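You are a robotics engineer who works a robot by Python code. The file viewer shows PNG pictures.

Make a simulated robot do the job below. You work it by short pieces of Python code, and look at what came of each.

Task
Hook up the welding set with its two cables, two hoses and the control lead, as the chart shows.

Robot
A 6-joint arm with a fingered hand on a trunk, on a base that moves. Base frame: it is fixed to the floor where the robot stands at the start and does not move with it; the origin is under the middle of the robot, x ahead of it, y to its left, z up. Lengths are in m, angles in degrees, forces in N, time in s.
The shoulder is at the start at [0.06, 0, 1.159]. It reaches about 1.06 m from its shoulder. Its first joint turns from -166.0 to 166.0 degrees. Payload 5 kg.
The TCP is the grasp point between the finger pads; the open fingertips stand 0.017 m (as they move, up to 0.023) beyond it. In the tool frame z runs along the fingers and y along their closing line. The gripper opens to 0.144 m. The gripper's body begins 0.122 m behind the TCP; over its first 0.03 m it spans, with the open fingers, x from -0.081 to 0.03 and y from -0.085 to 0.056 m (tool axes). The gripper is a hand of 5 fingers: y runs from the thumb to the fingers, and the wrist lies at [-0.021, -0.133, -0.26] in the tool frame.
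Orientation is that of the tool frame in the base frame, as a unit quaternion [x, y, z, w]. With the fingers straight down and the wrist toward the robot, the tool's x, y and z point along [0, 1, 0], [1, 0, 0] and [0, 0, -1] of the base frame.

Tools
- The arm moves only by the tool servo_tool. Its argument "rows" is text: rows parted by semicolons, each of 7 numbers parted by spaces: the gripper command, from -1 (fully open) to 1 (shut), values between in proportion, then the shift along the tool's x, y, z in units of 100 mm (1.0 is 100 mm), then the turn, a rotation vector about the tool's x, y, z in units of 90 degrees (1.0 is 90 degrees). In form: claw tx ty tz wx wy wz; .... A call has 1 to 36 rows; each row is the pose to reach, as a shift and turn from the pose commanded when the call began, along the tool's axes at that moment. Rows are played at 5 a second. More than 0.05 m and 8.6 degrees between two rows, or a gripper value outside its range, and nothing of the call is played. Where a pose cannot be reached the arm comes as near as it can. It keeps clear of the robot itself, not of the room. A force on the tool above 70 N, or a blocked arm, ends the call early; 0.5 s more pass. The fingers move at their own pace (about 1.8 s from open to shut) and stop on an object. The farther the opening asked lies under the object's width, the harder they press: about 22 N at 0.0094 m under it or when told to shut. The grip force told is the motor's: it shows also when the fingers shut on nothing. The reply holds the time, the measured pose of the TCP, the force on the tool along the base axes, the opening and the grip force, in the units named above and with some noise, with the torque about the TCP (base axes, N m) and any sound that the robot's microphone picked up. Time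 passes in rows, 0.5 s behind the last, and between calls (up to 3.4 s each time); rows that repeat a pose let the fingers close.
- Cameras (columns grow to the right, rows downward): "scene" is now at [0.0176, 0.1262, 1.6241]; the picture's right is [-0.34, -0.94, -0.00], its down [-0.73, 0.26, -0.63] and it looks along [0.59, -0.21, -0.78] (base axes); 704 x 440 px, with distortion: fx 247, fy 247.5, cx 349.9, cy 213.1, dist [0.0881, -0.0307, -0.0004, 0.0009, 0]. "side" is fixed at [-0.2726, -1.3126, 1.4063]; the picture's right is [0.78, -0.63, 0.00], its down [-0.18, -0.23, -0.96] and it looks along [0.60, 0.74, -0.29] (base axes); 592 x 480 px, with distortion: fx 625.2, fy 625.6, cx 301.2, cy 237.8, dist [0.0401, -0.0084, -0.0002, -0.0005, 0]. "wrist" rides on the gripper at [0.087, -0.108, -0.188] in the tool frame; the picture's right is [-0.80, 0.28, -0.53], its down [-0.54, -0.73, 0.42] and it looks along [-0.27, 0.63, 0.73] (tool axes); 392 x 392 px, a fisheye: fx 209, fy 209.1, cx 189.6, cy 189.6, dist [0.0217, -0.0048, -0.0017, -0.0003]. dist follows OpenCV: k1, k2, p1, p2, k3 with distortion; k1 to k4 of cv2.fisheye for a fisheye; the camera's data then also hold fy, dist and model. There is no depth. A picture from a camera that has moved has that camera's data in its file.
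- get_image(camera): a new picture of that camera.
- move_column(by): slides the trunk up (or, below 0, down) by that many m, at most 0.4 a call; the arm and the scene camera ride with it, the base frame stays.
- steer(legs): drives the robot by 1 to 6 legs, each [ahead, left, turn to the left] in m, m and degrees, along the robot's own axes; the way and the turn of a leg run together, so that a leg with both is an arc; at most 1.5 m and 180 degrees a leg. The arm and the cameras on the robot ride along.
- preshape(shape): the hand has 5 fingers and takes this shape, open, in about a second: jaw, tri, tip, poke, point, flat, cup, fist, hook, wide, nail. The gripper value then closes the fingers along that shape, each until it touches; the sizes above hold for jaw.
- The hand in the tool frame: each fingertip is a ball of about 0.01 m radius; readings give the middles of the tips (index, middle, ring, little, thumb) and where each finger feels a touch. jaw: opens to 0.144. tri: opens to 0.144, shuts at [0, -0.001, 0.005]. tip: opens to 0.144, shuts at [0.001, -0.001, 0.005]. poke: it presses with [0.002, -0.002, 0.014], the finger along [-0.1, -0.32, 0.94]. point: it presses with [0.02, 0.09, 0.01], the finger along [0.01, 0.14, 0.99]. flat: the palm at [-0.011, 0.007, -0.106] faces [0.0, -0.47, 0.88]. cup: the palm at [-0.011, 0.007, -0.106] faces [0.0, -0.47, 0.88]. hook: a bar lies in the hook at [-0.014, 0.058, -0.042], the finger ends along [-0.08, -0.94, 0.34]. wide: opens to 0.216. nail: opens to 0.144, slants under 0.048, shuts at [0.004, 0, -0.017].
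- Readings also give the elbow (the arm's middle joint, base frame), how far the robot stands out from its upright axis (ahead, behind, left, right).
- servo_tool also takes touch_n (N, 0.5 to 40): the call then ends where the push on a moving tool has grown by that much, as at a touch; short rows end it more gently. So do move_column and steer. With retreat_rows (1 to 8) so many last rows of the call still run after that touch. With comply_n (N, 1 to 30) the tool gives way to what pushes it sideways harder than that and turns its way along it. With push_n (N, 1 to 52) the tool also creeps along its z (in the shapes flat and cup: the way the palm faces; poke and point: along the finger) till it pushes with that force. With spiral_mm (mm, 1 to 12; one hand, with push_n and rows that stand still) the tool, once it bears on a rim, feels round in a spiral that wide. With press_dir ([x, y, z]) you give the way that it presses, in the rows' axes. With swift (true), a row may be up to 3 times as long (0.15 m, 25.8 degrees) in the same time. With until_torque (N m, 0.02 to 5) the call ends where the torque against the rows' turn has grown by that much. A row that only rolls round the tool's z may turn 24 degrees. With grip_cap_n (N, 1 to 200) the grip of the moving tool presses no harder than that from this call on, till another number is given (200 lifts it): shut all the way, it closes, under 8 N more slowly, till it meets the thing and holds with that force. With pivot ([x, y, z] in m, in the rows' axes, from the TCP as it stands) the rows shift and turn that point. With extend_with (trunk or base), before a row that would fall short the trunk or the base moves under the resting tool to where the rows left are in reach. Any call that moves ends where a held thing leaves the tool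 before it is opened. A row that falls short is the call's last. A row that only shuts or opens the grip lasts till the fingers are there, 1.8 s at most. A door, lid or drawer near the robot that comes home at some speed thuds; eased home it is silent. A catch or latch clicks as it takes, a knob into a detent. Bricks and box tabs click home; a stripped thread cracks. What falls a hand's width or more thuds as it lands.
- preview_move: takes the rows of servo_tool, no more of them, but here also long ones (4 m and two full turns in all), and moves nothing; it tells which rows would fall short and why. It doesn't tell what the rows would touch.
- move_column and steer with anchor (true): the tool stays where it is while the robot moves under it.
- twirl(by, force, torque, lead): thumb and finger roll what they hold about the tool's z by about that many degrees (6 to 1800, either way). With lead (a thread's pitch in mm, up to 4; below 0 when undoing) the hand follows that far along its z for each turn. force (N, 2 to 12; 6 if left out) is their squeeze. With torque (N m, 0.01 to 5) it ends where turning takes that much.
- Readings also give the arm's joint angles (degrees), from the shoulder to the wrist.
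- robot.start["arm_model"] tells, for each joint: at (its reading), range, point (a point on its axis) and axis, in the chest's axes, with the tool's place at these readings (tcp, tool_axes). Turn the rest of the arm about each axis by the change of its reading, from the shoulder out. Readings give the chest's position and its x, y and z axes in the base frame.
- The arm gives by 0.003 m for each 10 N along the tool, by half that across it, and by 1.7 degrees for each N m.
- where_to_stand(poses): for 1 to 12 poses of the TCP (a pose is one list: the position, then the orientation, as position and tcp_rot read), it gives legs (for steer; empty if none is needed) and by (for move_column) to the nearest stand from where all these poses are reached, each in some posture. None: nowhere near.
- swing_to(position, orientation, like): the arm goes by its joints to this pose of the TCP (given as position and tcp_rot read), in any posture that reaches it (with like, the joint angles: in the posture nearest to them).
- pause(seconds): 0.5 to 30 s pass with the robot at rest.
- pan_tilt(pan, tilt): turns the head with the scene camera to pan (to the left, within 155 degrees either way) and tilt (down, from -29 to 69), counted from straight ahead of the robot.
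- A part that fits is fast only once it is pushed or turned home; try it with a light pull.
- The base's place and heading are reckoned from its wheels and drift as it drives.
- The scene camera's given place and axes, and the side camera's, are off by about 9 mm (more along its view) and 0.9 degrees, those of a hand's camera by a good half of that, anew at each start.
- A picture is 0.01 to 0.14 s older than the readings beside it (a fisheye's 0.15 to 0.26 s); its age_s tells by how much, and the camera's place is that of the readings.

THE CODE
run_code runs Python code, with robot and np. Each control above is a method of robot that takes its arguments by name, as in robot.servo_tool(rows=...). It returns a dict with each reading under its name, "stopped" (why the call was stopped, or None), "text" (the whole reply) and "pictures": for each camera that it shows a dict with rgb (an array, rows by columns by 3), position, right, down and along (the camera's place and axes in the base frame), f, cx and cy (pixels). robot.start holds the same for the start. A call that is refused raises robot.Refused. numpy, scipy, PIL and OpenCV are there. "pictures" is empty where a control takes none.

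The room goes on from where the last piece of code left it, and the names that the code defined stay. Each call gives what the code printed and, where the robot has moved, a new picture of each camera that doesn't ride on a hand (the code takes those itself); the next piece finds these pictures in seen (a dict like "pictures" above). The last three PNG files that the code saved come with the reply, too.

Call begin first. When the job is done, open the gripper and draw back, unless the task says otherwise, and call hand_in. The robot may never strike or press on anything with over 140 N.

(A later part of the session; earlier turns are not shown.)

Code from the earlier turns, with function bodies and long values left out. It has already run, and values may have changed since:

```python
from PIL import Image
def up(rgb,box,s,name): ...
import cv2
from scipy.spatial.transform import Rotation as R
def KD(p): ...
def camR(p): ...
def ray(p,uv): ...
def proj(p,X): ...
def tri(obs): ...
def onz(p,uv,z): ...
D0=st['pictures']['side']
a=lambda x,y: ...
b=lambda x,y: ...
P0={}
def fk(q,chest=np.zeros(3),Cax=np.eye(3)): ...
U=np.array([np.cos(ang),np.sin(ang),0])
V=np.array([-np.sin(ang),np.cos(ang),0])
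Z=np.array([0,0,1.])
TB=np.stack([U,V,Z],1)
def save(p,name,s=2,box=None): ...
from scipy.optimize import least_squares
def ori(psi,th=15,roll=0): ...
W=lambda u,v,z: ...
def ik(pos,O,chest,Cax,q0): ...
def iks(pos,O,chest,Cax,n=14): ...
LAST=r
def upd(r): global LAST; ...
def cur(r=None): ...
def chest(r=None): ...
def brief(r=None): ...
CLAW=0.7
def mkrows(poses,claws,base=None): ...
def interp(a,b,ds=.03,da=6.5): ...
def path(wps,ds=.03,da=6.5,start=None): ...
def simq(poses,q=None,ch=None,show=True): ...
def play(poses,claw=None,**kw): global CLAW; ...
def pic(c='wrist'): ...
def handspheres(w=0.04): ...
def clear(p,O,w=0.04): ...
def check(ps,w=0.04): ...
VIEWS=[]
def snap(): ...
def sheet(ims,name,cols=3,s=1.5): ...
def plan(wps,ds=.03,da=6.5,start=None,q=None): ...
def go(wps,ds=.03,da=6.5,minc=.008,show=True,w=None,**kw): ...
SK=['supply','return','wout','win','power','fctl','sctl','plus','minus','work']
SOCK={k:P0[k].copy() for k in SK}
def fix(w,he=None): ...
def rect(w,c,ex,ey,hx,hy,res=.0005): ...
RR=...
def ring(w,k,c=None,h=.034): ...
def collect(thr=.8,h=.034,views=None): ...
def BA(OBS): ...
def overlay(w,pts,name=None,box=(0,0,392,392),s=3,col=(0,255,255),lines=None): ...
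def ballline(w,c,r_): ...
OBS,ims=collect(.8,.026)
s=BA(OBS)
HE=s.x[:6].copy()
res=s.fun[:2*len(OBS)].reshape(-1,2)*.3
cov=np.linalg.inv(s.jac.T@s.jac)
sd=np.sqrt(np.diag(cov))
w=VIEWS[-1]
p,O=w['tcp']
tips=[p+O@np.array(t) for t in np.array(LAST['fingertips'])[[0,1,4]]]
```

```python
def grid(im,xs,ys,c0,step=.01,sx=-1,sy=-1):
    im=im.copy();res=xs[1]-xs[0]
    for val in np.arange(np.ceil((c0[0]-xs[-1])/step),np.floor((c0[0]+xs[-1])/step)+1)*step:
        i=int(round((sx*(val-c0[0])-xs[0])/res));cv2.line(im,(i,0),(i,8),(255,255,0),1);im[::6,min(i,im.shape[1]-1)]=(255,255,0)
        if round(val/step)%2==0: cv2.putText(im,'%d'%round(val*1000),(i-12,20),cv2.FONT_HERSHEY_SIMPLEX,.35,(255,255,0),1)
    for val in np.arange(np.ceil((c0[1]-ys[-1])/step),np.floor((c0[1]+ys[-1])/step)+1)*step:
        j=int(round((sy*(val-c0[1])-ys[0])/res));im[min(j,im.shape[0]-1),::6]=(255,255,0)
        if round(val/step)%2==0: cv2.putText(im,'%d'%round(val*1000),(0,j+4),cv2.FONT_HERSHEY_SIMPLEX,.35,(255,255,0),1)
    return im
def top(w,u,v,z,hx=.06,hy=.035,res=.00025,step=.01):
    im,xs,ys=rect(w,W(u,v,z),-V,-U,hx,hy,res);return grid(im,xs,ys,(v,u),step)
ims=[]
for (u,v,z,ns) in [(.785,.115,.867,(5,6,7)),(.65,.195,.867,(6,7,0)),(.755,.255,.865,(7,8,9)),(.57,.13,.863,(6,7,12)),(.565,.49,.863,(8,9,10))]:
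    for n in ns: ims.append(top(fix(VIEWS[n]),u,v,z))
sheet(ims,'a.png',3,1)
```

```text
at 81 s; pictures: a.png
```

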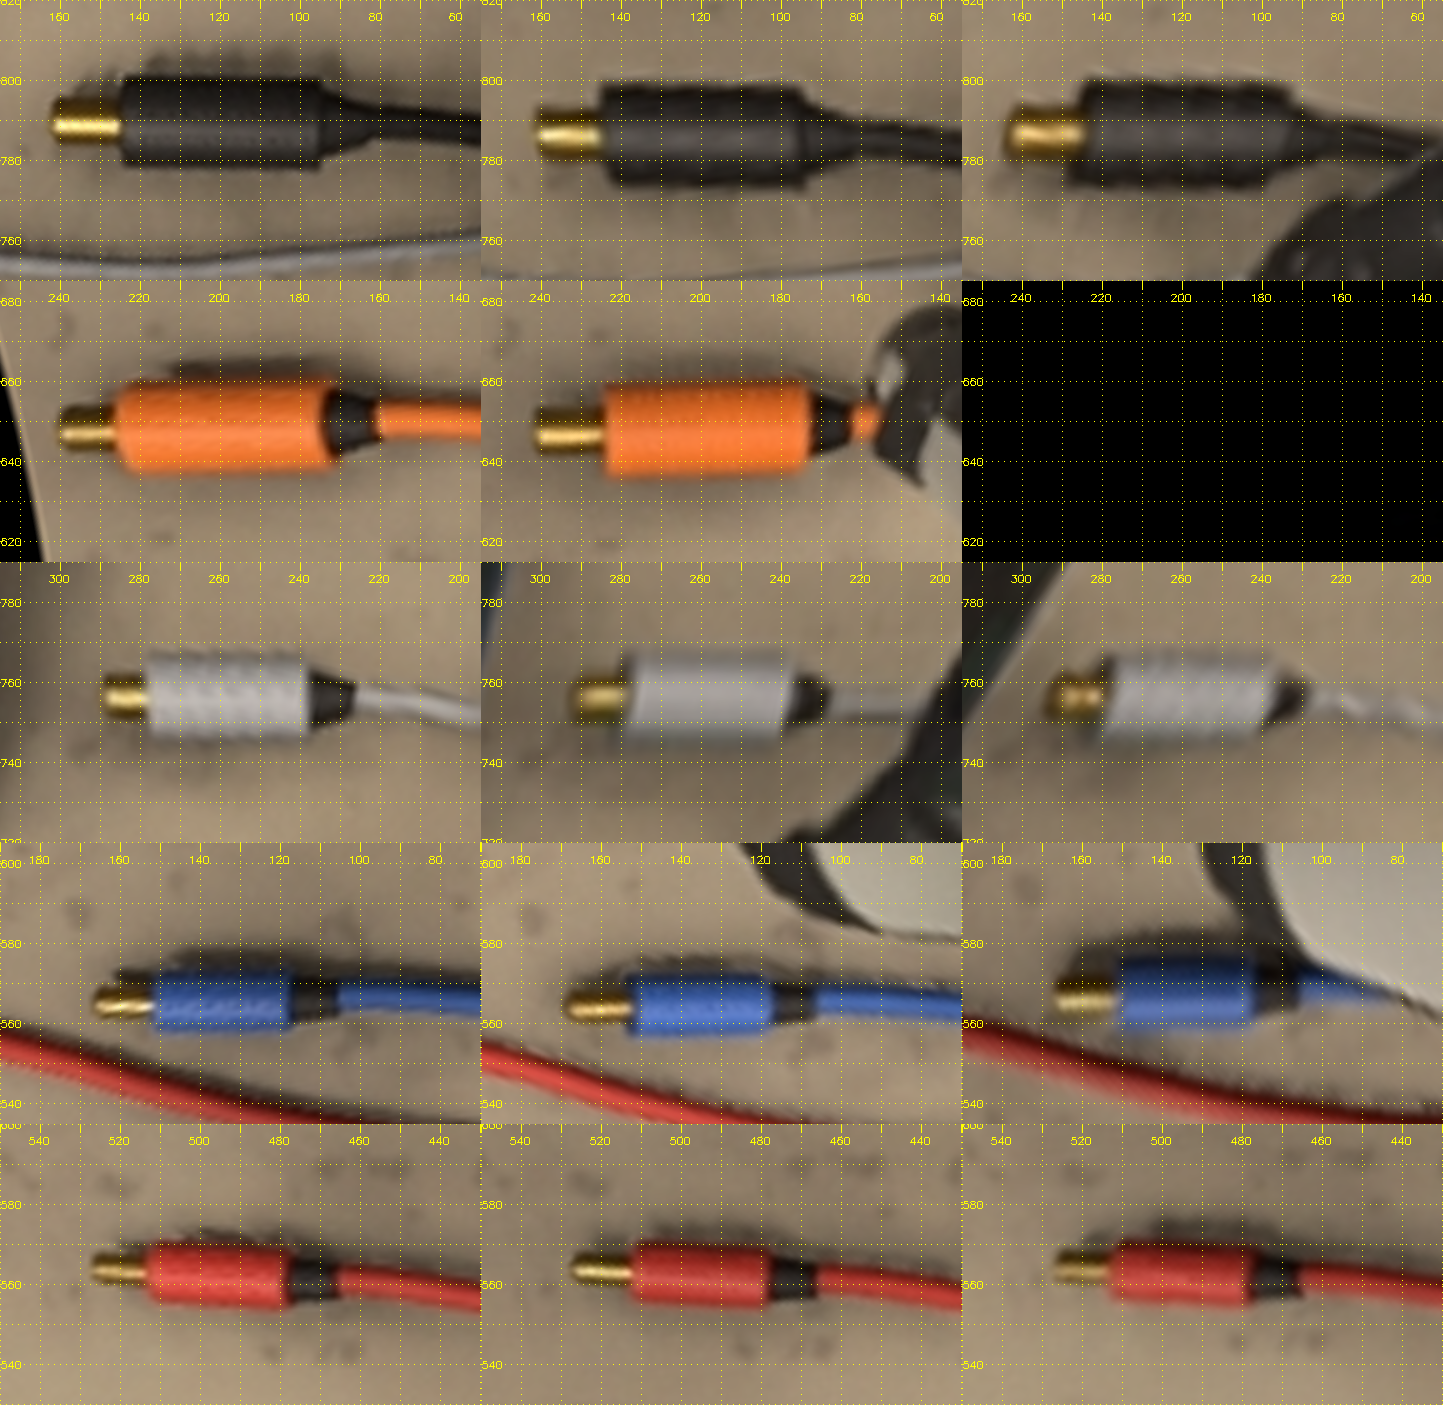

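```python
def calib(p,keys=SK,h=.04,thr=.6,show=True):
    he=np.zeros(6)
    for it in range(3):
        w=fix(p,he);ob=[]
        for k in keys:
            X,s,im=ring(w,k,h=h if it==0 else .028)
            if s>thr: ob.append((k,proj(w,X)))
        f=lambda x:np.r_[np.concatenate([proj(fix(p,x),SOCK[k])-uv for k,uv in ob])/.4,x[:3]/.015,x[3:]/.02]
        s=least_squares(f,he,loss='soft_l1',x_scale=.001);he=s.x
    if show: print([k for k,_ in ob],np.round(s.fun[:-6]*.4,1),he)
    return he
HS=calib(D0,h=.045)
SD=fix(D0,HS)
def onu(p,uv,u):
    o,d=ray(p,uv); return (o+d*(u-o@U)/(d@U))@TB
def onv(p,uv,v):
    o,d=ray(p,uv); return (o+d*(v-o@V)/(d@V))@TB
print('src',onu(SD,b(972,597),.855),onu(SD,b(733,497),.857),onu(SD,b(947,923),.855),onu(SD,b(720,782),.857))
print('srcH',onv(SD,b(900,532),-.32),onv(SD,b(912,480),-.32),onv(SD,b(1060,465),-.32))
print('feed',onu(SD,b(497,447),.866),onu(SD,b(693,530),.861),onu(SD,b(686,753),.861))
print('cool',onu(SD,b(254,394),.731),onu(SD,b(324,432),.730),onu(SD,b(329,622),.730))
print('earth',onu(SD,b(1040,780),.872),onu(SD,b(1160,835),.872),onu(SD,b(1138,1024),.872))
print('table',onz(SD,b(38,594),.855)@TB,onz(SD,b(530,1195),.855)@TB)
```

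```text
['supply', 'return', 'wout', 'win', 'power', 'fctl', 'sctl', 'plus', 'minus', 'work'] [-0.1 -0.2 -0.   0.2  0.   0.   0.2  0.1  0.2  0.3  0.2  0.1 -0.4 -0.7 -0.5 -0.7  0.  -0.   0.2  0.4] [-0.0121 -0.0036 -0.0079 -0.0099  0.0084  0.0126]
src [ 0.855  -0.4575  1.076 ] [ 0.857  -0.1888  1.0802] [ 0.855  -0.4602  0.856 ] [ 0.857  -0.1889  0.8526]
srcH [ 0.9068 -0.32    1.0788] [ 0.9136 -0.32    1.1148] [ 1.0419 -0.32    1.1126]
feed [0.866  0.224  1.0373] [ 0.861  -0.1298  1.0406] [ 0.861  -0.1325  0.8559]
cool [0.731  0.5315 1.0474] [0.73   0.3244 1.0453] [0.73   0.3218 0.8544]
earth [ 0.872  -0.5118  0.9722] [ 0.872  -0.6077  0.9747] [ 0.872  -0.6081  0.8555]
table [0.4891 0.5396 0.855 ] [ 0.4719 -0.6152  0.855 ]
at 81 s; pictures: none, as the robot has not moved
```

```python
ZT=.855
BOX={'cool':([.729,.32,ZT],[.98,.535,1.048]),'coolH':([.77,.41,1.0],[.93,.445,1.09]),'feed':([.861,-.133,ZT],[1.1,.228,1.042]),'feedH':([.90,.03,1.0],[1.06,.065,1.085]),
'src':([.855,-.461,ZT],[1.1,-.186,1.079]),'srcH':([.90,-.335,1.0],[1.05,-.305,1.118]),'earth':([.871,-.61,ZT],[1.08,-.508,.976])}
cw=lambda w:float(np.clip(1-(w-.0015)/.0715,-1,1))
def grip(c,n=2,**kw):
    global CLAW
    CLAW=c;return upd(robot.servo_tool(rows=';'.join(['%.4f 0 0 0 0 0 0'%c]*n),**kw))
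def settle(p,O,tol=.0006,n=3,**kw):
    for i in range(n):
        pc,Oc=cur()
        if np.linalg.norm(pc-p)<tol and np.degrees(R.from_matrix(Oc.T@O).magnitude())<.4: break
        play(interp(cur(),(p,O)),**kw)
    return LAST
CLAW=cw(.044)
go([(W(.66,-.4,1.0),ori(30,15)),(W(.65,.0,1.0),ori(60,15)),(W(.6485,.1985,.92),ori(91,15))])
w=fix(snap());brief();print(LAST['fingertips'])
sheet([top(w,.65,.195,.866),overlay(w,[],s=2)],'a.png',2,1)
```

```text
t 86.8 uvz [0.6501 0.2015 0.9216] psi 90.7 th 14.7 roll 0.5 F [ 0.  -0.1  0. ] T [ 0.01 -0.01  0.03] w 0.0435 gf 0.1 q [-18.1, -6.0, 0.0, 126.6, -2.3, 23.7, 12.6] stop None
t 87.3 uvz [0.6505 0.2011 0.9219] psi 91.0 th 15.1 roll 0.1 F [ 0.2 -0.1  0.2] T [-0.    0.01  0.01] w 0.0435 gf 0.0 q [-17.8, -6.2, 0.0, 127.0, -1.0, 22.9, 11.8] stop None
[[0.0121, 0.03, 0.005], [-0.0128, 0.0317, 0.0051], [-0.0359, -0.0097, -0.0793], [-0.0518, -0.0107, -0.0883], [-0.0003, -0.0322, 0.0042]]
at 87 s; pictures: scene, side, a.png
```

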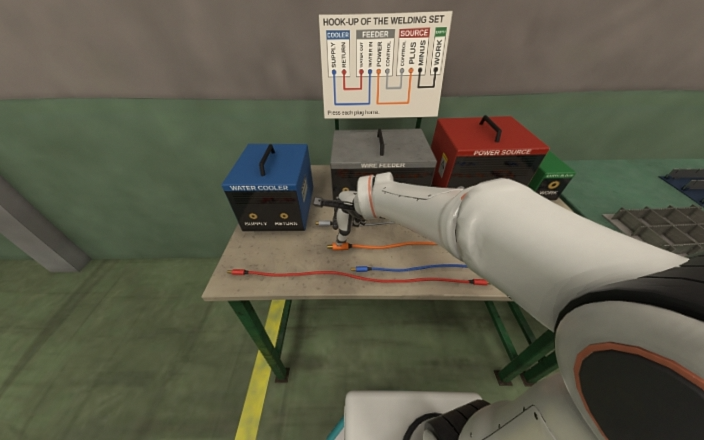

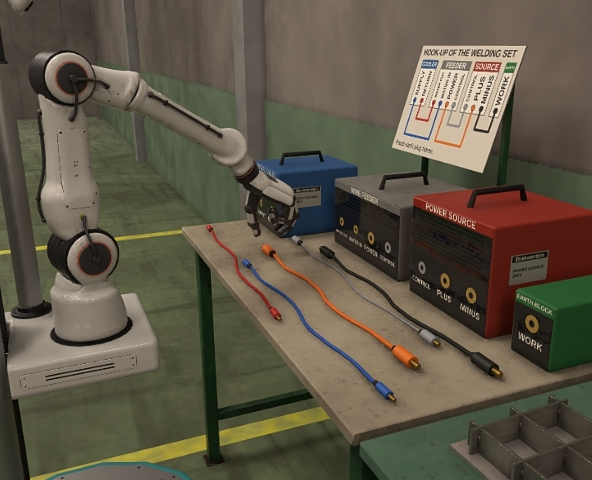

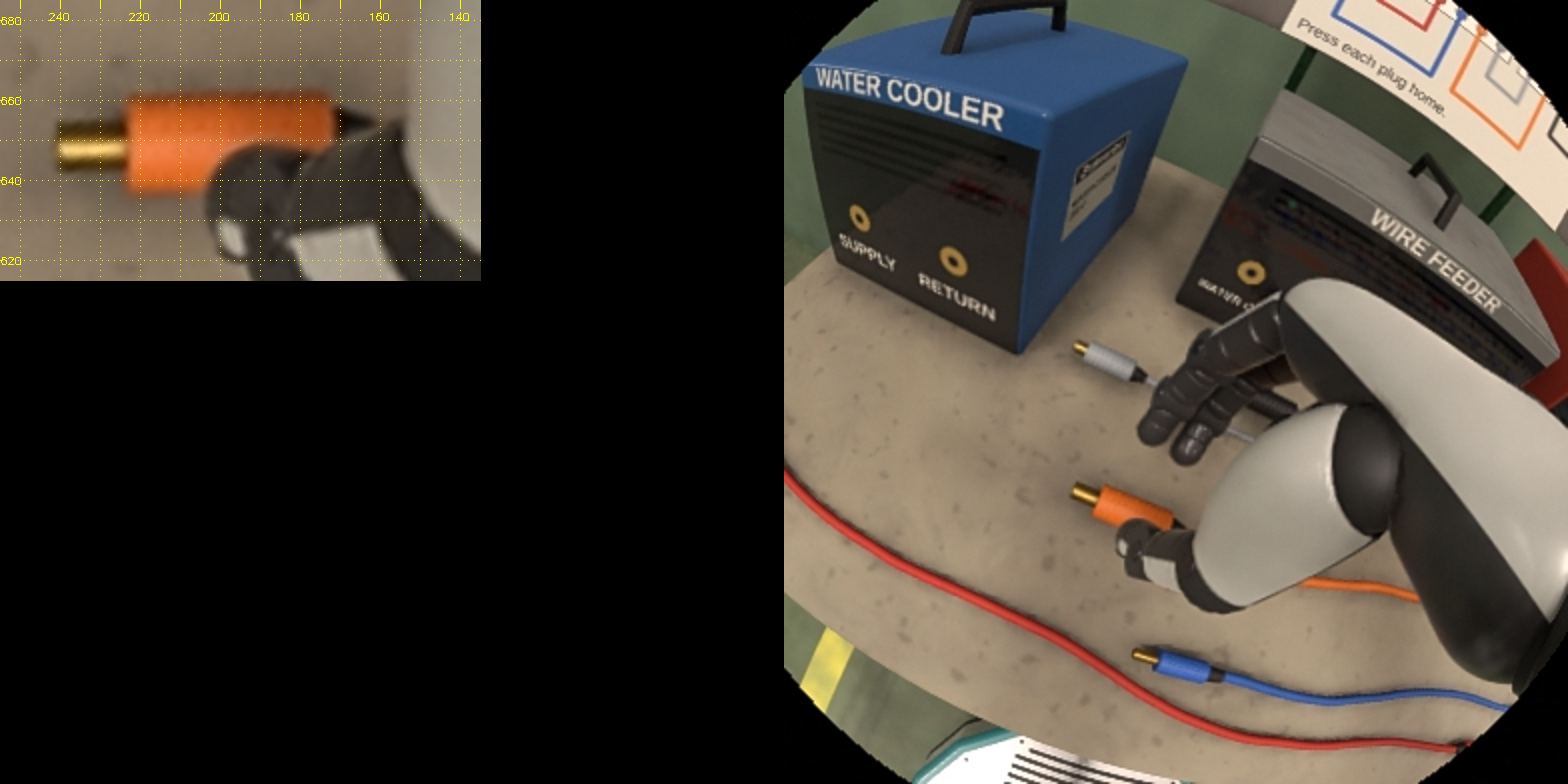

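```python
O=ori(91.5,12)
settle(W(.649,.1975,.89),O);brief()
r=play(interp(cur(),(W(.649,.1975,.865),O),ds=.002),touch_n=2.5);brief();print(r['text'])
```

```text
t 89.9 uvz [0.6501 0.1974 0.8883] psi 91.7 th 12.2 roll -0.2 F [ 0.5  0.7 -0.3] T [ 0.    0.   -0.02] w 0.0435 gf 0.1 q [-19.0, -3.4, 0.0, 129.0, -7.7, 18.0, 19.3] stop None
t 93.0 uvz [0.6473 0.196  0.8704] psi 91.1 th 11.9 roll 0.0 F [-0.2  0.2  1.1] T [ 0.   -0.01 -0.05] w 0.0437 gf 0.1 q [-19.4, -2.0, 0.0, 130.3, -10.9, 15.1, 24.2] stop stopped in row 12: the force on the tool changed by as much as was asked; the commanded pose now lies on the row's line, as far along as the tool got
   >> touch: [-, [-0.017, 0.0287, 0.0169], -, -, -]
   >> stopped in row 12: the force on the tool changed by as much as was asked; the commanded pose now lies on the row's line, as far along as the tool got
clock: 93.0
position: [0.6763, 0.0064, 0.8704]
tcp_rot: [0.79, 0.604, 0.082, -0.063]
wrist_force: [-0.1, 0.2, 1.1]
torque: [0.0, -0.01, -0.05]
grip_width: 0.0437
grasp_force: 0.1
shape: tri
fingertips: [[0.0121, 0.03, 0.005], [-0.0123, 0.0314, 0.0048], [-0.0359, -0.0097, -0.0793], [-0.0518, -0.0107, -0.0883], [0.0, -0.0332, 0.0039]]
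touch: [-, [-0.017, 0.0287, 0.0169], -, -, -]
joint angles: [-19.4, -2.0, 0.0, 130.3, -10.9, 15.1, 24.2]
elbow: [0.1806, -0.046, 1.3426]
joints allow a turn about the tool's z of: [0.0, 0.0]
trunk travel left (down, up): [-0.399, 0.191]
robot x, y, heading: [0.0949, -0.0302, -17.0]
stands out: [0.63, 0.319, 0.319, 0.319]
chest position: [0.0971, -0.0285, 0.9893]
chest axes: [[0.9573, -0.289, -0.0005], [0.289, 0.9573, -0.0007], [0.0007, 0.0005, 1.0]]
head pan, tilt: [0.0, 42.1]
stopped in row 12: the force on the tool changed by as much as was asked; the commanded pose now lies on the row's line, as far along as the tool got
at 93 s; pictures: scene, side
```

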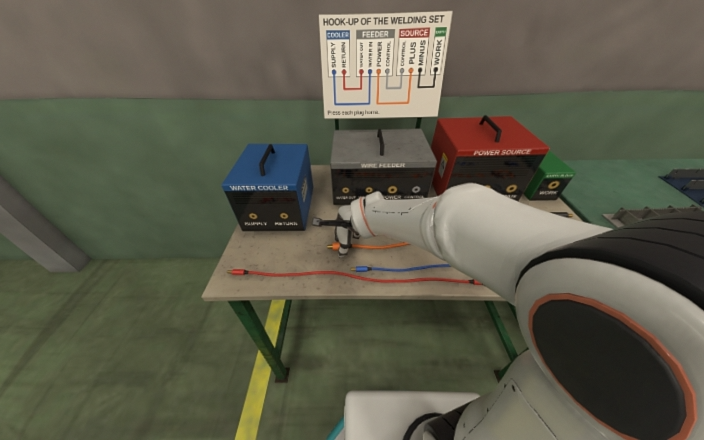

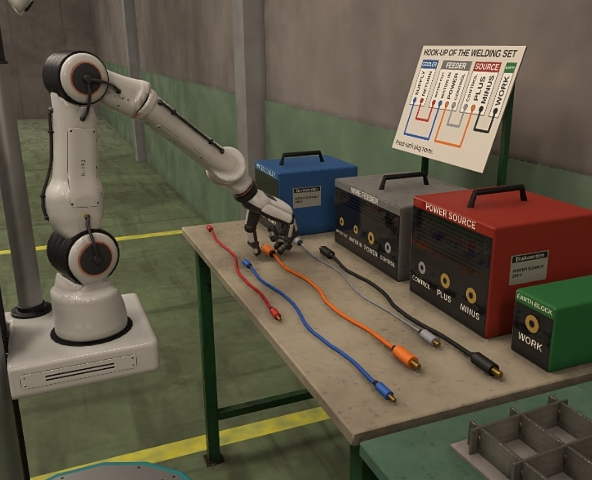

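```python
def rel(d=(0,0,0),rot=(0,0,0),ds=.01,da=5,pivot=None,hold=0,**kw):
    # relative move in bench axes (u,v,z), rot = rotation vector in degrees about u,v,z
    p,O=cur();Rr=R.from_rotvec(TB@np.radians(rot)).as_matrix()
    c=p if pivot is None else pivot
    ps=interp((p,O),(c+Rr@(p-c)+TB@np.array(d,float),Rr@O),ds,da);ps+=[ps[-1]]*hold
    return play(ps,**kw)
rel((0.001,0,.001));brief()
r=grip(1,3);brief();print(r['fingertips'])
w1=fix(snap())
rel((0,0,.04),ds=.008);brief();print(LAST['fingertips'])
w2=fix(snap());s2=pic('side')
sheet([overlay(w1,[],box=(120,170,260,310),s=5),overlay(w2,[],box=(120,170,260,310),s=5),overlay(s2,[],box=(220,170,360,310),s=5)],'a.png',3,1)
```

```text
t 93.4 uvz [0.6477 0.1978 0.8705] psi 91.1 th 11.9 roll 0.0 F [-0.2  0.1 -0.4] T [-0.04 -0.    0.01] w 0.0438 gf 0.0 q [-19.4, -1.9, 0.0, 130.2, -10.8, 15.2, 24.2] stop None
t 95.3 uvz [0.6475 0.198  0.8707] psi 91.1 th 12.0 roll -0.0 F [-0.1 -0.1  0.5] T [0.04 0.01 0.01] w 0.0183 gf 22.3 q [-19.4, -1.9, 0.0, 130.2, -10.6, 15.2, 24.0] stop None
   >> touch: [[0.0111, 0.0085, 0.0076], [-0.0114, 0.0097, 0.0049], -, -, [0.0005, -0.0137, 0.0056]]
[[0.0127, 0.0155, 0.0048], [-0.0117, 0.0166, 0.0054], [-0.0345, -0.0099, -0.083], [-0.0508, -0.0098, -0.0914], [-0.0009, -0.0216, 0.0037]]
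t 97.4 uvz [0.649  0.197  0.9119] psi 91.1 th 12.0 roll -0.0 F [ 0.1  0.1 -0.4] T [ 0.03 -0.02 -0.03] w 0.0172 gf 21.7 q [-19.4, -5.5, 0.0, 127.3, -10.3, 22.6, 19.9] stop None
   >> touch: [[0.0103, 0.0092, 0.008], [-0.0131, 0.0107, 0.0054], -, -, [-0.0009, -0.014, 0.007]]
[[0.0119, 0.0148, 0.0051], [-0.0137, 0.0165, 0.006], [-0.036, -0.0069, -0.0925], [-0.0517, -0.0079, -0.1], [-0.0009, -0.0216, 0.0037]]
at 98 s; pictures: scene, side
```

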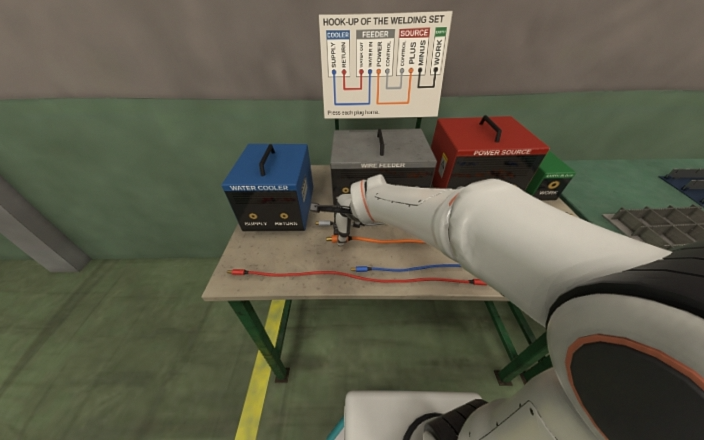

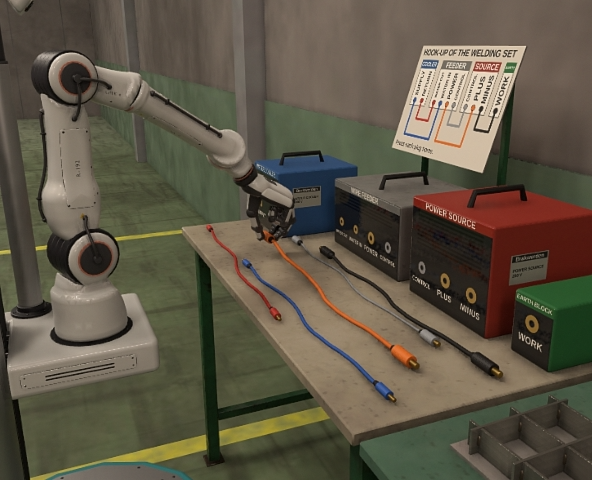

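View /workdir/runs/start0/a.png

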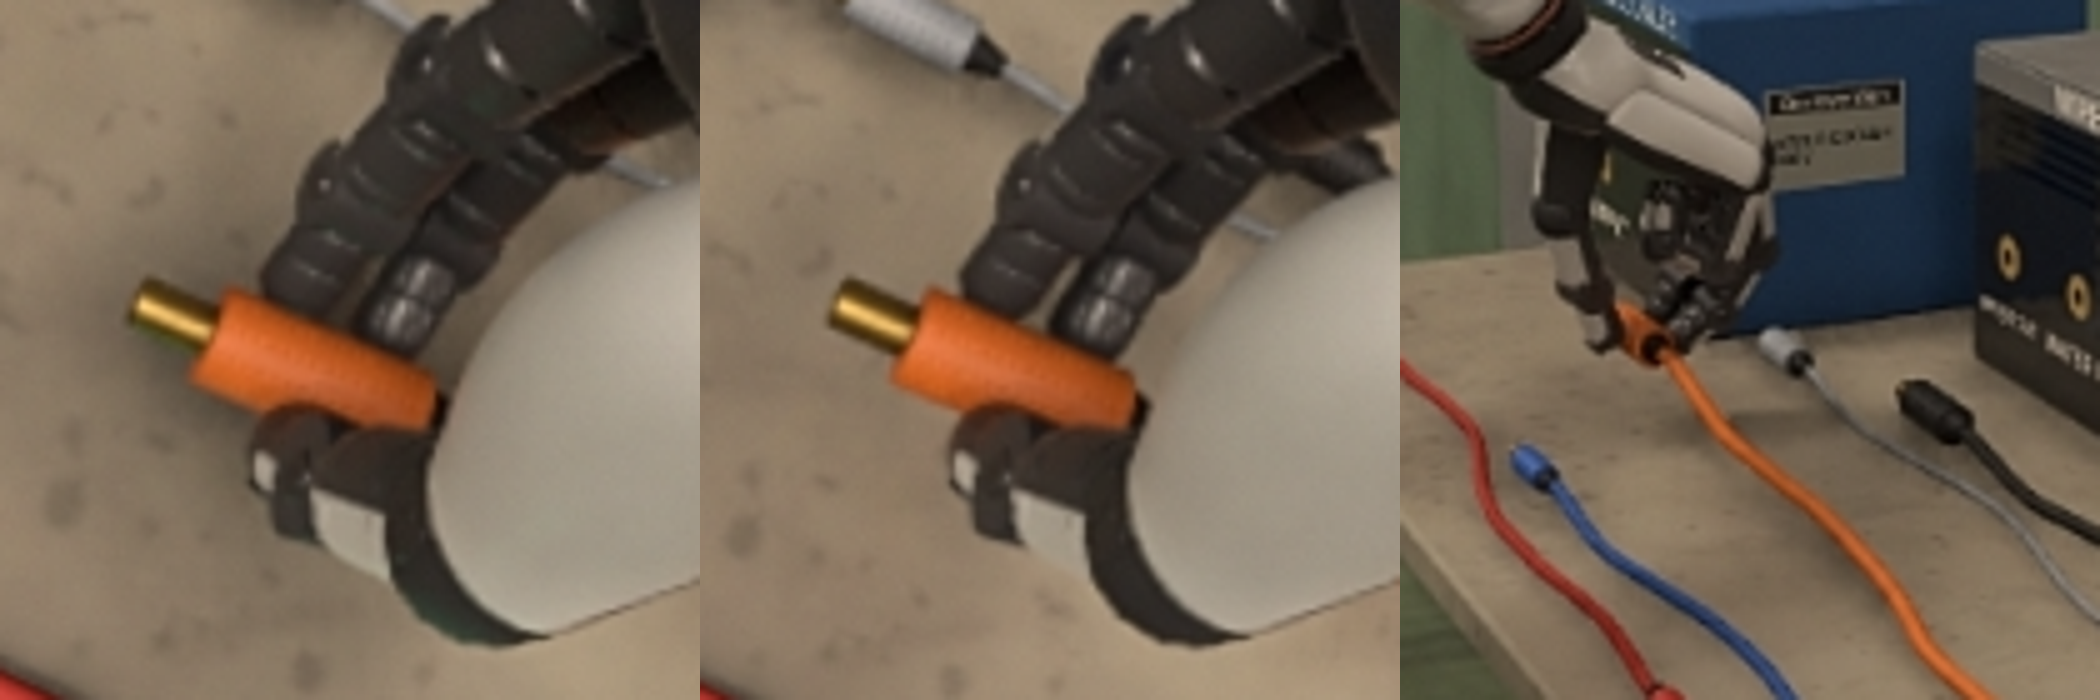

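```python
O=ori(91,12)
go([(W(.63,.43,.895),O)],ds=.015)
r=rel((0,0,-.035),ds=.002,touch_n=2.5);brief()
grip(cw(.044),2);brief()
rel((0,0,.09));brief()
w=fix(snap());sheet([top(w,.63,.43,.864),overlay(w,[],s=2)],'a.png',2,1)
```

```text
t 101.6 uvz [0.629  0.4281 0.8922] psi 91.2 th 11.6 roll -0.1 F [ 0.7 -0.6 -0.4] T [ 0.04 -0.01  0.04] w 0.0171 gf 22.3 q [-47.0, 12.6, 0.0, 109.0, -48.3, 34.3, 70.4] stop None
   >> touch: [[0.0108, 0.0086, 0.0076], [-0.0136, 0.0099, 0.0048], -, -, [-0.0007, -0.0135, 0.0071]]
t 104.4 uvz [0.6298 0.4315 0.8806] psi 91.3 th 12.2 roll -0.4 F [-0.2  0.1 13.7] T [0.   0.02 0.05] w 0.0138 gf 4.8 q [-47.1, 14.0, 0.0, 109.4, -50.2, 32.4, 73.7] stop stopped in row 12: the force on the tool changed by as much as was asked; the commanded pose now lies on the row's line, as far along as the tool got
   >> touch: [[0.0091, 0.0051, 0.0117], [-0.013, 0.008, 0.012], -, -, [-0.0004, -0.0088, 0.0106]]
   >> stopped in row 12: the force on the tool changed by as much as was asked; the commanded pose now lies on the row's line, as far along as the tool got
t 107.0 uvz [0.6317 0.4315 0.882 ] psi 91.3 th 12.1 roll -0.3 F [0.1 0.2 0.6] T [ 0.01 -0.01  0.  ] w 0.0424 gf 0.1 q [-47.0, 13.9, 0.0, 109.4, -50.0, 32.5, 73.3] stop None
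t 109.2 uvz [0.6305 0.4298 0.9625] psi 90.8 th 11.9 roll 0.2 F [ 0.1  0.2 -0.8] T [-0.02  0.02  0.02] w 0.0426 gf 0.0 q [-46.8, 8.9, 0.0, 103.3, -42.1, 43.4, 58.0] stop None
at 110 s; pictures: scene, side, a.png
```

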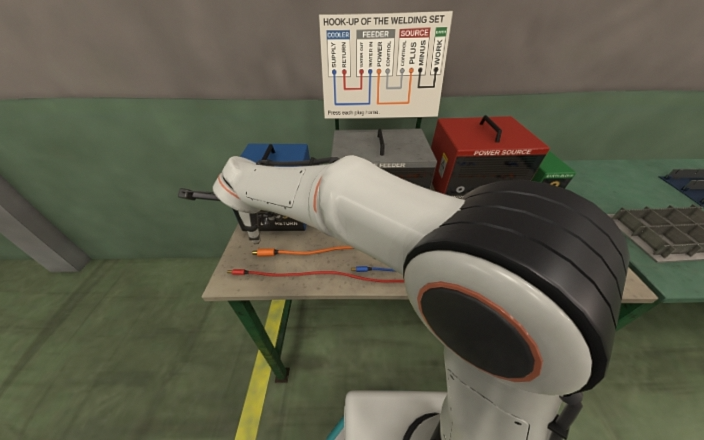

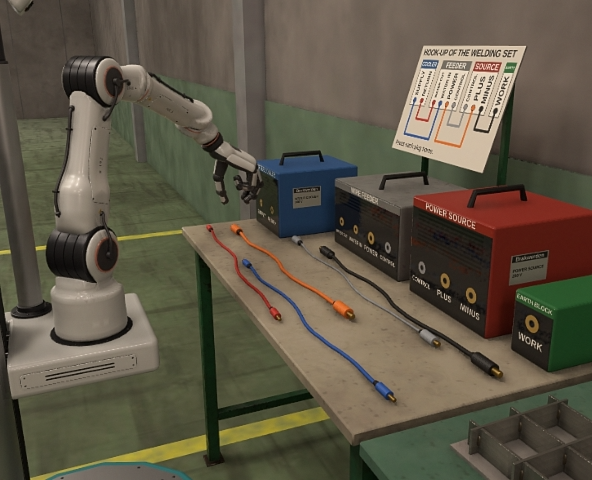

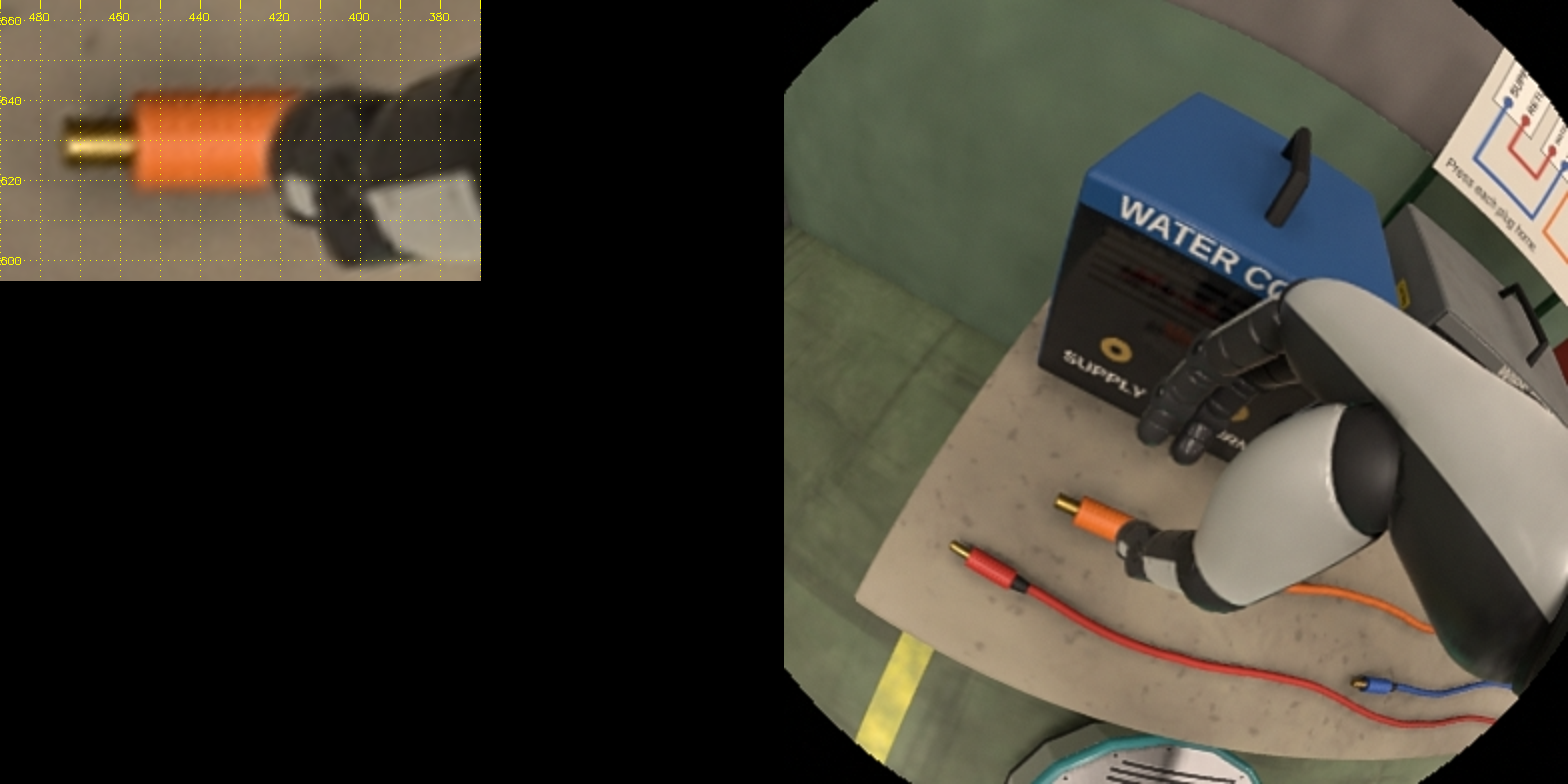

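```python
brief()
for i in range(3):
    upd(robot.pause(seconds=.5));print(cur()[0]@TB,LAST['chest position'])
for i in range(3):
    rel((0,0,.01));print(cur()[0]@TB,LAST['chest position'])
ZT=.8525
DIM={'pow':(.012,.050,.0058,.017),'ctl':(.010,.040,.0052,.012),'hose':(.0075,.034,.0037,.0145)}
def basis(d):
    e1=np.cross(Z,d);e1/=np.linalg.norm(e1);return e1,np.cross(d,e1)
def sil(w,F,d,dim,back=None):
    # silhouette samples: 3D points, and outward 3D normals, with tags
    rb,L,rp,lp=dim;c=np.array(w['position']);v=c-F;m=v-d*(v@d);dist=np.linalg.norm(m);m/=dist;n=np.cross(d,m)
    P=[];N=[];T=[]
    for sg in (1,-1):
        for r_,ss,tag in ((rb,np.arange(-(back or L)+.002,-.001,.002),'b'),(rp,np.arange(.004,lp-.0005,.0015),'p')):
            k=r_/dist;nn=sg*n*np.sqrt(1-k*k)+k*m
            for s_ in ss:P.append(F+d*s_+r_*nn);N.append(nn);T.append(tag+('+' if sg>0 else '-'))
    for s_,r_,angs,tag in ((lp,rp,np.linspace(-50,50,6),'t'),(0,rb,np.array([-70,-60,-50,50,60,70]),'f')):
        ahead=(c-(F+d*s_))@d>0
        for a_ in np.radians(angs):
            P.append(F+d*s_+r_*((-m if ahead else m)*np.cos(a_)+n*np.sin(a_)));N.append(d);T.append(tag)
    return np.array(P),np.array(N),np.array(T)
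def wire(F,d,dim,w):
    rb,L,rp,lp=dim;e1,e2=basis(d);t=np.linspace(0,2*np.pi,30)[:,None];cir=lambda s_,r_:F+d*s_+r_*(np.cos(t)*e1+np.sin(t)*e2)
    n=np.cross(d,w['position']-F);n/=np.linalg.norm(n)
    return [cir(0,rb),cir(-L,rb),cir(lp,rp)]+[np.array([F+sg*n*r_+d*a_,F+sg*n*r_+d*b_]) for sg in(1,-1) for r_,a_,b_ in((rb,-L,0),(rp,0,lp))]
def dirv(yaw,pit): 
    y,p_=np.radians([yaw,pit]);return np.cos(p_)*(np.cos(y)*U+np.sin(y)*V)+np.sin(p_)*Z
from scipy.ndimage import map_coordinates,gaussian_filter
def edges(w,P,N,rng_=3):
    im=np.asarray(w['rgb']).astype(float)**.8;uv=proj(w,P);nn=proj(w,P+N*.001)-uv;nn/=np.linalg.norm(nn,axis=1)[:,None]
    ts=np.arange(-rng_,rng_+.01,.1);pts=uv[:,None]+ts[None,:,None]*nn[:,None]
    smp=lambda q:np.stack([map_coordinates(im[...,c],[q[...,1],q[...,0]],order=3,mode='nearest') for c in range(3)],-1)
    g=smp(pts+.5*nn[:,None])-smp(pts-.5*nn[:,None]);gm=g.mean(-1,keepdims=True);g=np.sqrt(((g-gm)**2).sum(-1)*4+gm[...,0]**2*1.5)
    sc=g*np.exp(-.5*(ts/rng_)**2);j=sc.argmax(1)
    return uv+ts[j,None]*nn,nn,g[np.arange(len(j)),j]*((j>0)&(j<len(ts)-1))
def occl(w,P):
    if 'tips' not in w: return np.zeros(len(P),bool)
    p,O=w['tcp'];th=np.array(w['tips'][4]);c=np.array(w['position']);D=P-c;D/=np.linalg.norm(D,axis=1)[:,None];o=np.zeros(len(P),bool)
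    sp=[(th,.0135),(th+[0,-.008,-.012],.0135),(th+[0,-.018,-.03],.014),(np.array([0,-.062,-.10]),.026)]+[(np.array(t),.0105) for t in w['tips'][:2]]
    for t,r_ in sp:
        X=p+O@t-c;o|=(np.linalg.norm(np.cross(D,X),axis=1)<r_)&(np.linalg.norm(X)<np.linalg.norm(P-c,axis=1)-.004)
    return o
def fitplug(ws,x0,dim,sig=(.01,.01,.0005,10,.5),extra=None,free=False,tags=None,back=None,verbose=True,rngs=(3,2,1.5,1.2)):
    # x = u,v,z of the body's front face, yaw, pitch
    x0=np.array(x0,float);x=x0.copy();dim=np.array(dim);dm=dim.copy()
    for rg in rngs:
        E=[]
        for w in ws:
            P,N,T=sil(w,TB@x[:3],dirv(*x[3:5]),dm,back);e,nn,g=edges(w,P,N,rg);ok=(g>4)&~occl(w,P)
            if tags: ok&=np.isin(T,tags)
            E.append((e,nn,ok*np.minimum(g/12,1),len(P)))
        lp0=dm[3]
        def f(y):
            dd=dm.copy()
            if free: dd[[0,2]]=y[5:7]
            r_=[]
            for w,(e,nn,wt,n_) in zip(ws,E):
                P,N,T=sil(w,TB@y[:3],dirv(*y[3:5]),dd,back);r_.append(((proj(w,P)-e)*nn).sum(1)*wt/.5)
            r_=np.concatenate(r_);r_=np.sign(r_)*np.sqrt(np.log1p(r_**2))
            return np.r_[r_,(y[:5]-x0)/np.array(sig),extra(y) if extra else []]
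        s=least_squares(f,np.r_[x,dm[[0,2]]] if free else x,x_scale=[.001]*3+[1,1]+([.001]*2 if free else []));x=s.x[:5]
        if free: dm[[0,2]]=s.x[5:7]
    if verbose: print('plug',np.round(x,4),'n',[int((e[2]>0).sum()) for e in E],'cost %.1f'%s.cost,dm if free else '')
    return x
def showplug(w,x,dim,half=45,s=6):
    F=TB@x[:3];d=dirv(*x[3:5]);uv=proj(w,F-d*.01);box=(int(uv[0])-half,int(uv[1])-half,int(uv[0])+half,int(uv[1])+half)
    return overlay(w,[],box=box,s=s,lines=wire(F,d,dim,w))
def snap():
    upd(robot.pause(seconds=.5));w=dict(pic());w['tcp']=cur();w['tips']=LAST['fingertips'];VIEWS.append(w);return w
vs=[fix(VIEWS[n]) for n in (6,7,18)]
x=fitplug(vs,[.649,.2235,.8645,91.5,0],DIM['pow'],sig=(.01,.01,.01,10,.5),free=True,back=.03)
ims=[showplug(w,x,DIM['pow']) for w in vs]
vs=[fix(VIEWS[n]) for n in (6,7,12,18)]
x=fitplug(vs,[.565,.152,.860,91.5,0],DIM['hose'],sig=(.01,.01,.01,10,.5),free=True)
ims+=[showplug(w,x,DIM['hose']) for w in vs[1:]]
vs=[fix(VIEWS[n]) for n in (7,8,9,18)]
x=fitplug(vs,[.757,.279,.8625,90,0],DIM['ctl'],sig=(.01,.01,.01,10,.5),free=True)
ims+=[showplug(w,x,DIM['ctl']) for w in (vs[0],vs[1],vs[3])]
sheet(ims,'a.png',3,1)
```

```text
t 109.7 uvz [0.6301 0.4299 0.9627] psi 90.8 th 11.9 roll 0.2 F [ 0.2  0.2 -0.3] T [ 0.01 -0.02 -0.03] w 0.0426 gf 0.1 q [-46.9, 8.8, 0.0, 103.4, -42.1, 43.5, 58.0] stop None
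[0.6301 0.4299 0.9627] [0.0984, -0.0279, 0.9893]
[0.6301 0.4299 0.9626] [0.0984, -0.0279, 0.9893]
[0.6301 0.4299 0.9627] [0.0984, -0.0279, 0.9893]
[0.6311 0.4302 0.9732] [0.0983, -0.0279, 0.9894]
[0.6308 0.4307 0.9826] [0.0983, -0.0279, 0.9894]
[0.6314 0.4309 0.9937] [0.0984, -0.0279, 0.9893]
plug [ 0.6492  0.2233  0.8662 88.0789 -0.0125] n [57, 58, 55] cost 19.7 [0.0113 0.05   0.0042 0.017 ]
plug [ 0.5645  0.1517  0.8589 90.7752  0.1585] n [58, 58, 58, 58] cost 21.8 [0.0075 0.034  0.0003 0.0145]
plug [ 0.7567  0.2769  0.864  88.6173 -0.1505] n [59, 60, 59, 60] cost 14.5 [0.0072 0.04   0.0017 0.012 ]
at 113 s; pictures: scene, side, a.png
```

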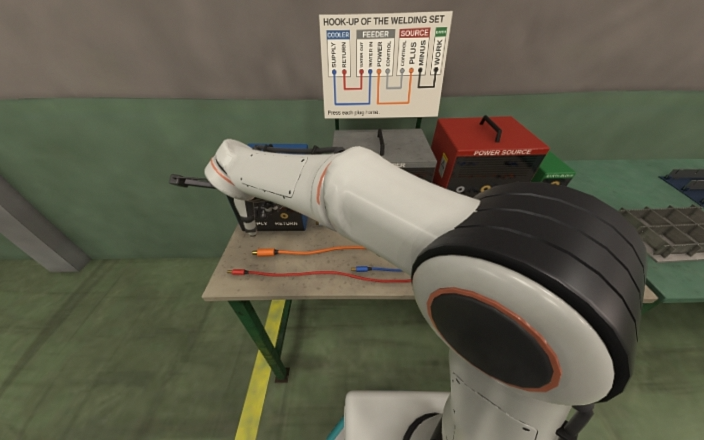

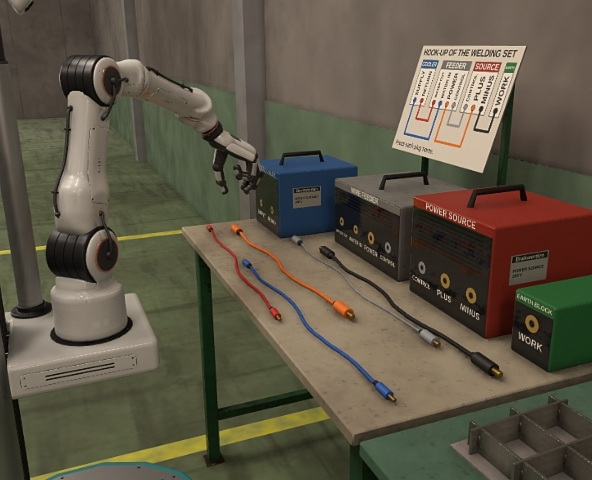

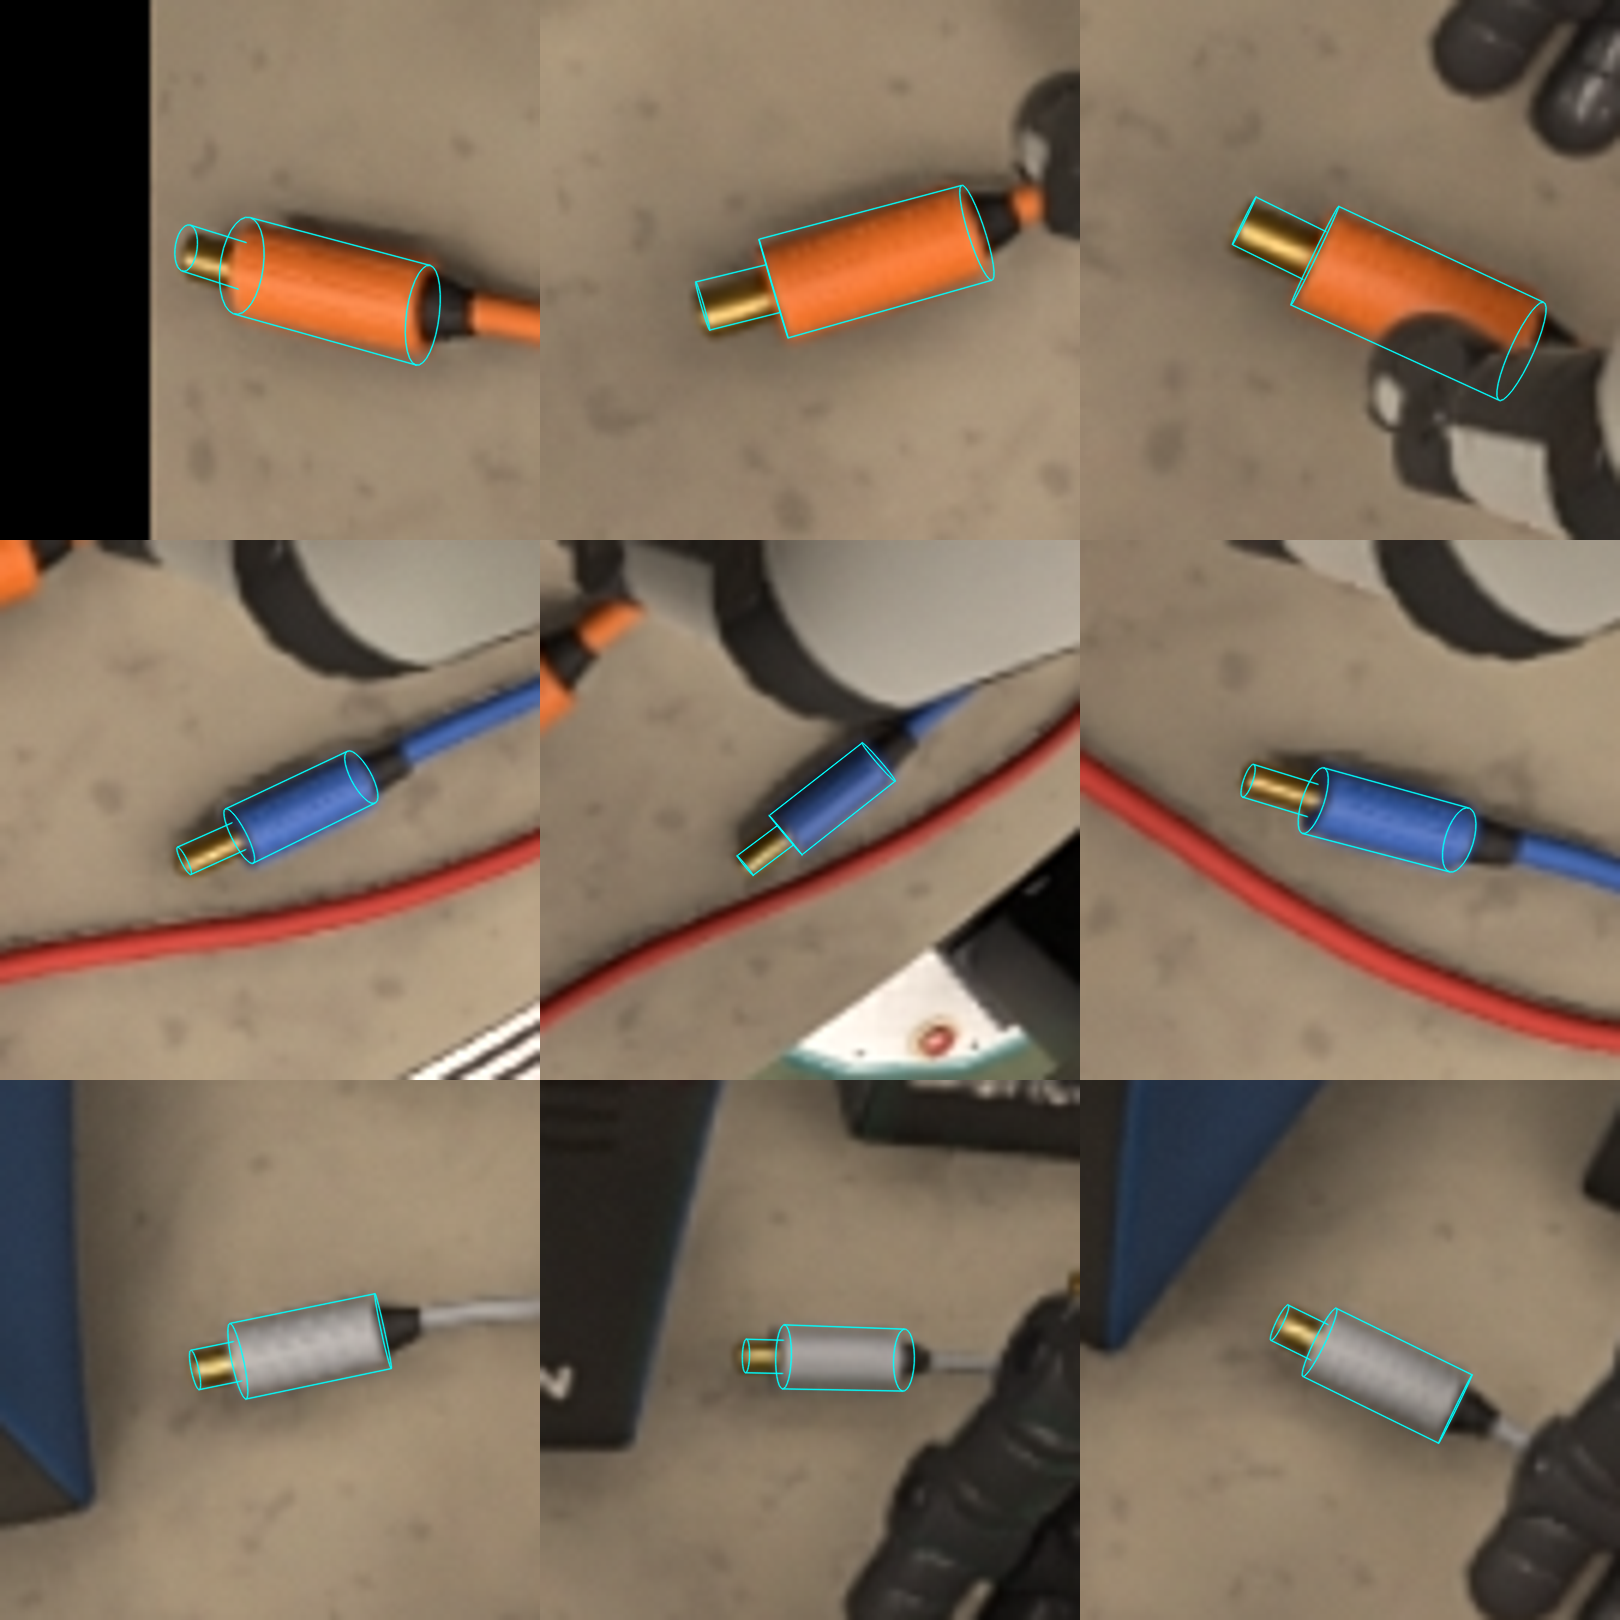

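```python
go([(W(.62,.0,1.03),ori(75,12)),(W(.60,-.35,1.03),ori(60,10))])
ims=[]
for sh in ['tri','tip','nail']:
    upd(robot.preshape(shape=sh))
    for wd in (.04,.024,.014):
        grip(cw(wd),2);print(sh,wd,LAST['grip_width'],LAST['fingertips'])
        if wd!=.024:
            s_=fix(pic('side'),HS);uv=proj(s_,cur()[0]).astype(int)
            ims.append(overlay(s_,[cur()[0]],box=(uv[0]-50,uv[1]-75,uv[0]+50,uv[1]+25),s=4.5))
            ims.append(overlay(fix(pic()),[cur()[0]],box=(140,185,240,285),s=4.5))
sheet(ims,'a.png',4,1)
```

```text
t 119.9 uvz [ 0.6033 -0.3497  1.03  ] psi 60.4 th 10.0 roll -0.2 F [-1.4 -0.3  0.8] T [-0.01  0.01 -0.01] w 0.0423 gf 0.1 q [48.8, 0.0, 0.0, 103.9, 13.3, 53.5, -44.4] stop None
tri 0.04 0.0394 [[0.0127, 0.0282, 0.0046], [-0.0135, 0.0285, 0.005], [-0.0354, -0.011, -0.0783], [-0.0515, -0.0119, -0.0881], [-0.0004, -0.0302, 0.0046]]
tri 0.024 0.0233 [[0.0123, 0.0214, 0.0063], [-0.0137, 0.0208, 0.0056], [-0.0359, -0.0104, -0.0776], [-0.0509, -0.0122, -0.0868], [0.0001, -0.0219, 0.0045]]
tri 0.014 0.0115 [[0.0118, 0.0162, 0.0067], [-0.0117, 0.0168, 0.0062], [-0.0358, -0.0106, -0.0785], [-0.0522, -0.0112, -0.0878], [-0.0002, -0.0173, 0.0035]]
tip 0.04 0.0389 [[0.0011, 0.0261, 0.005], [-0.0122, -0.005, -0.0676], [-0.0347, -0.0106, -0.0805], [-0.0512, -0.0117, -0.089], [-0.0007, -0.0283, 0.0029]]
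tip 0.024 0.021 [[0.0006, 0.0211, 0.0068], [-0.0122, -0.0047, -0.0671], [-0.0349, -0.0097, -0.0786], [-0.0518, -0.0107, -0.087], [-0.0005, -0.0239, 0.0041]]
tip 0.014 0.0112 [[0.0022, 0.0114, 0.0052], [-0.0124, -0.0049, -0.0708], [-0.0355, -0.0097, -0.0813], [-0.0511, -0.0119, -0.0898], [-0.0008, -0.0125, 0.0025]]
nail 0.04 0.0396 [[0.0028, 0.0297, -0.016], [-0.012, -0.0041, -0.0671], [-0.0356, -0.0094, -0.0789], [-0.0518, -0.012, -0.0881], [0.0021, -0.0311, -0.0181]]
nail 0.024 0.0238 [[0.0041, 0.0224, -0.0156], [-0.0118, -0.0057, -0.0667], [-0.0346, -0.0101, -0.0773], [-0.0506, -0.0125, -0.0882], [0.0037, -0.0239, -0.0181]]
nail 0.014 0.0131 [[0.0053, 0.0171, -0.0161], [-0.0118, -0.0057, -0.0667], [-0.0347, -0.0098, -0.0789], [-0.0523, -0.0113, -0.0871], [0.0029, -0.0181, -0.0182]]
at 138 s; pictures: scene, side, a.png
```

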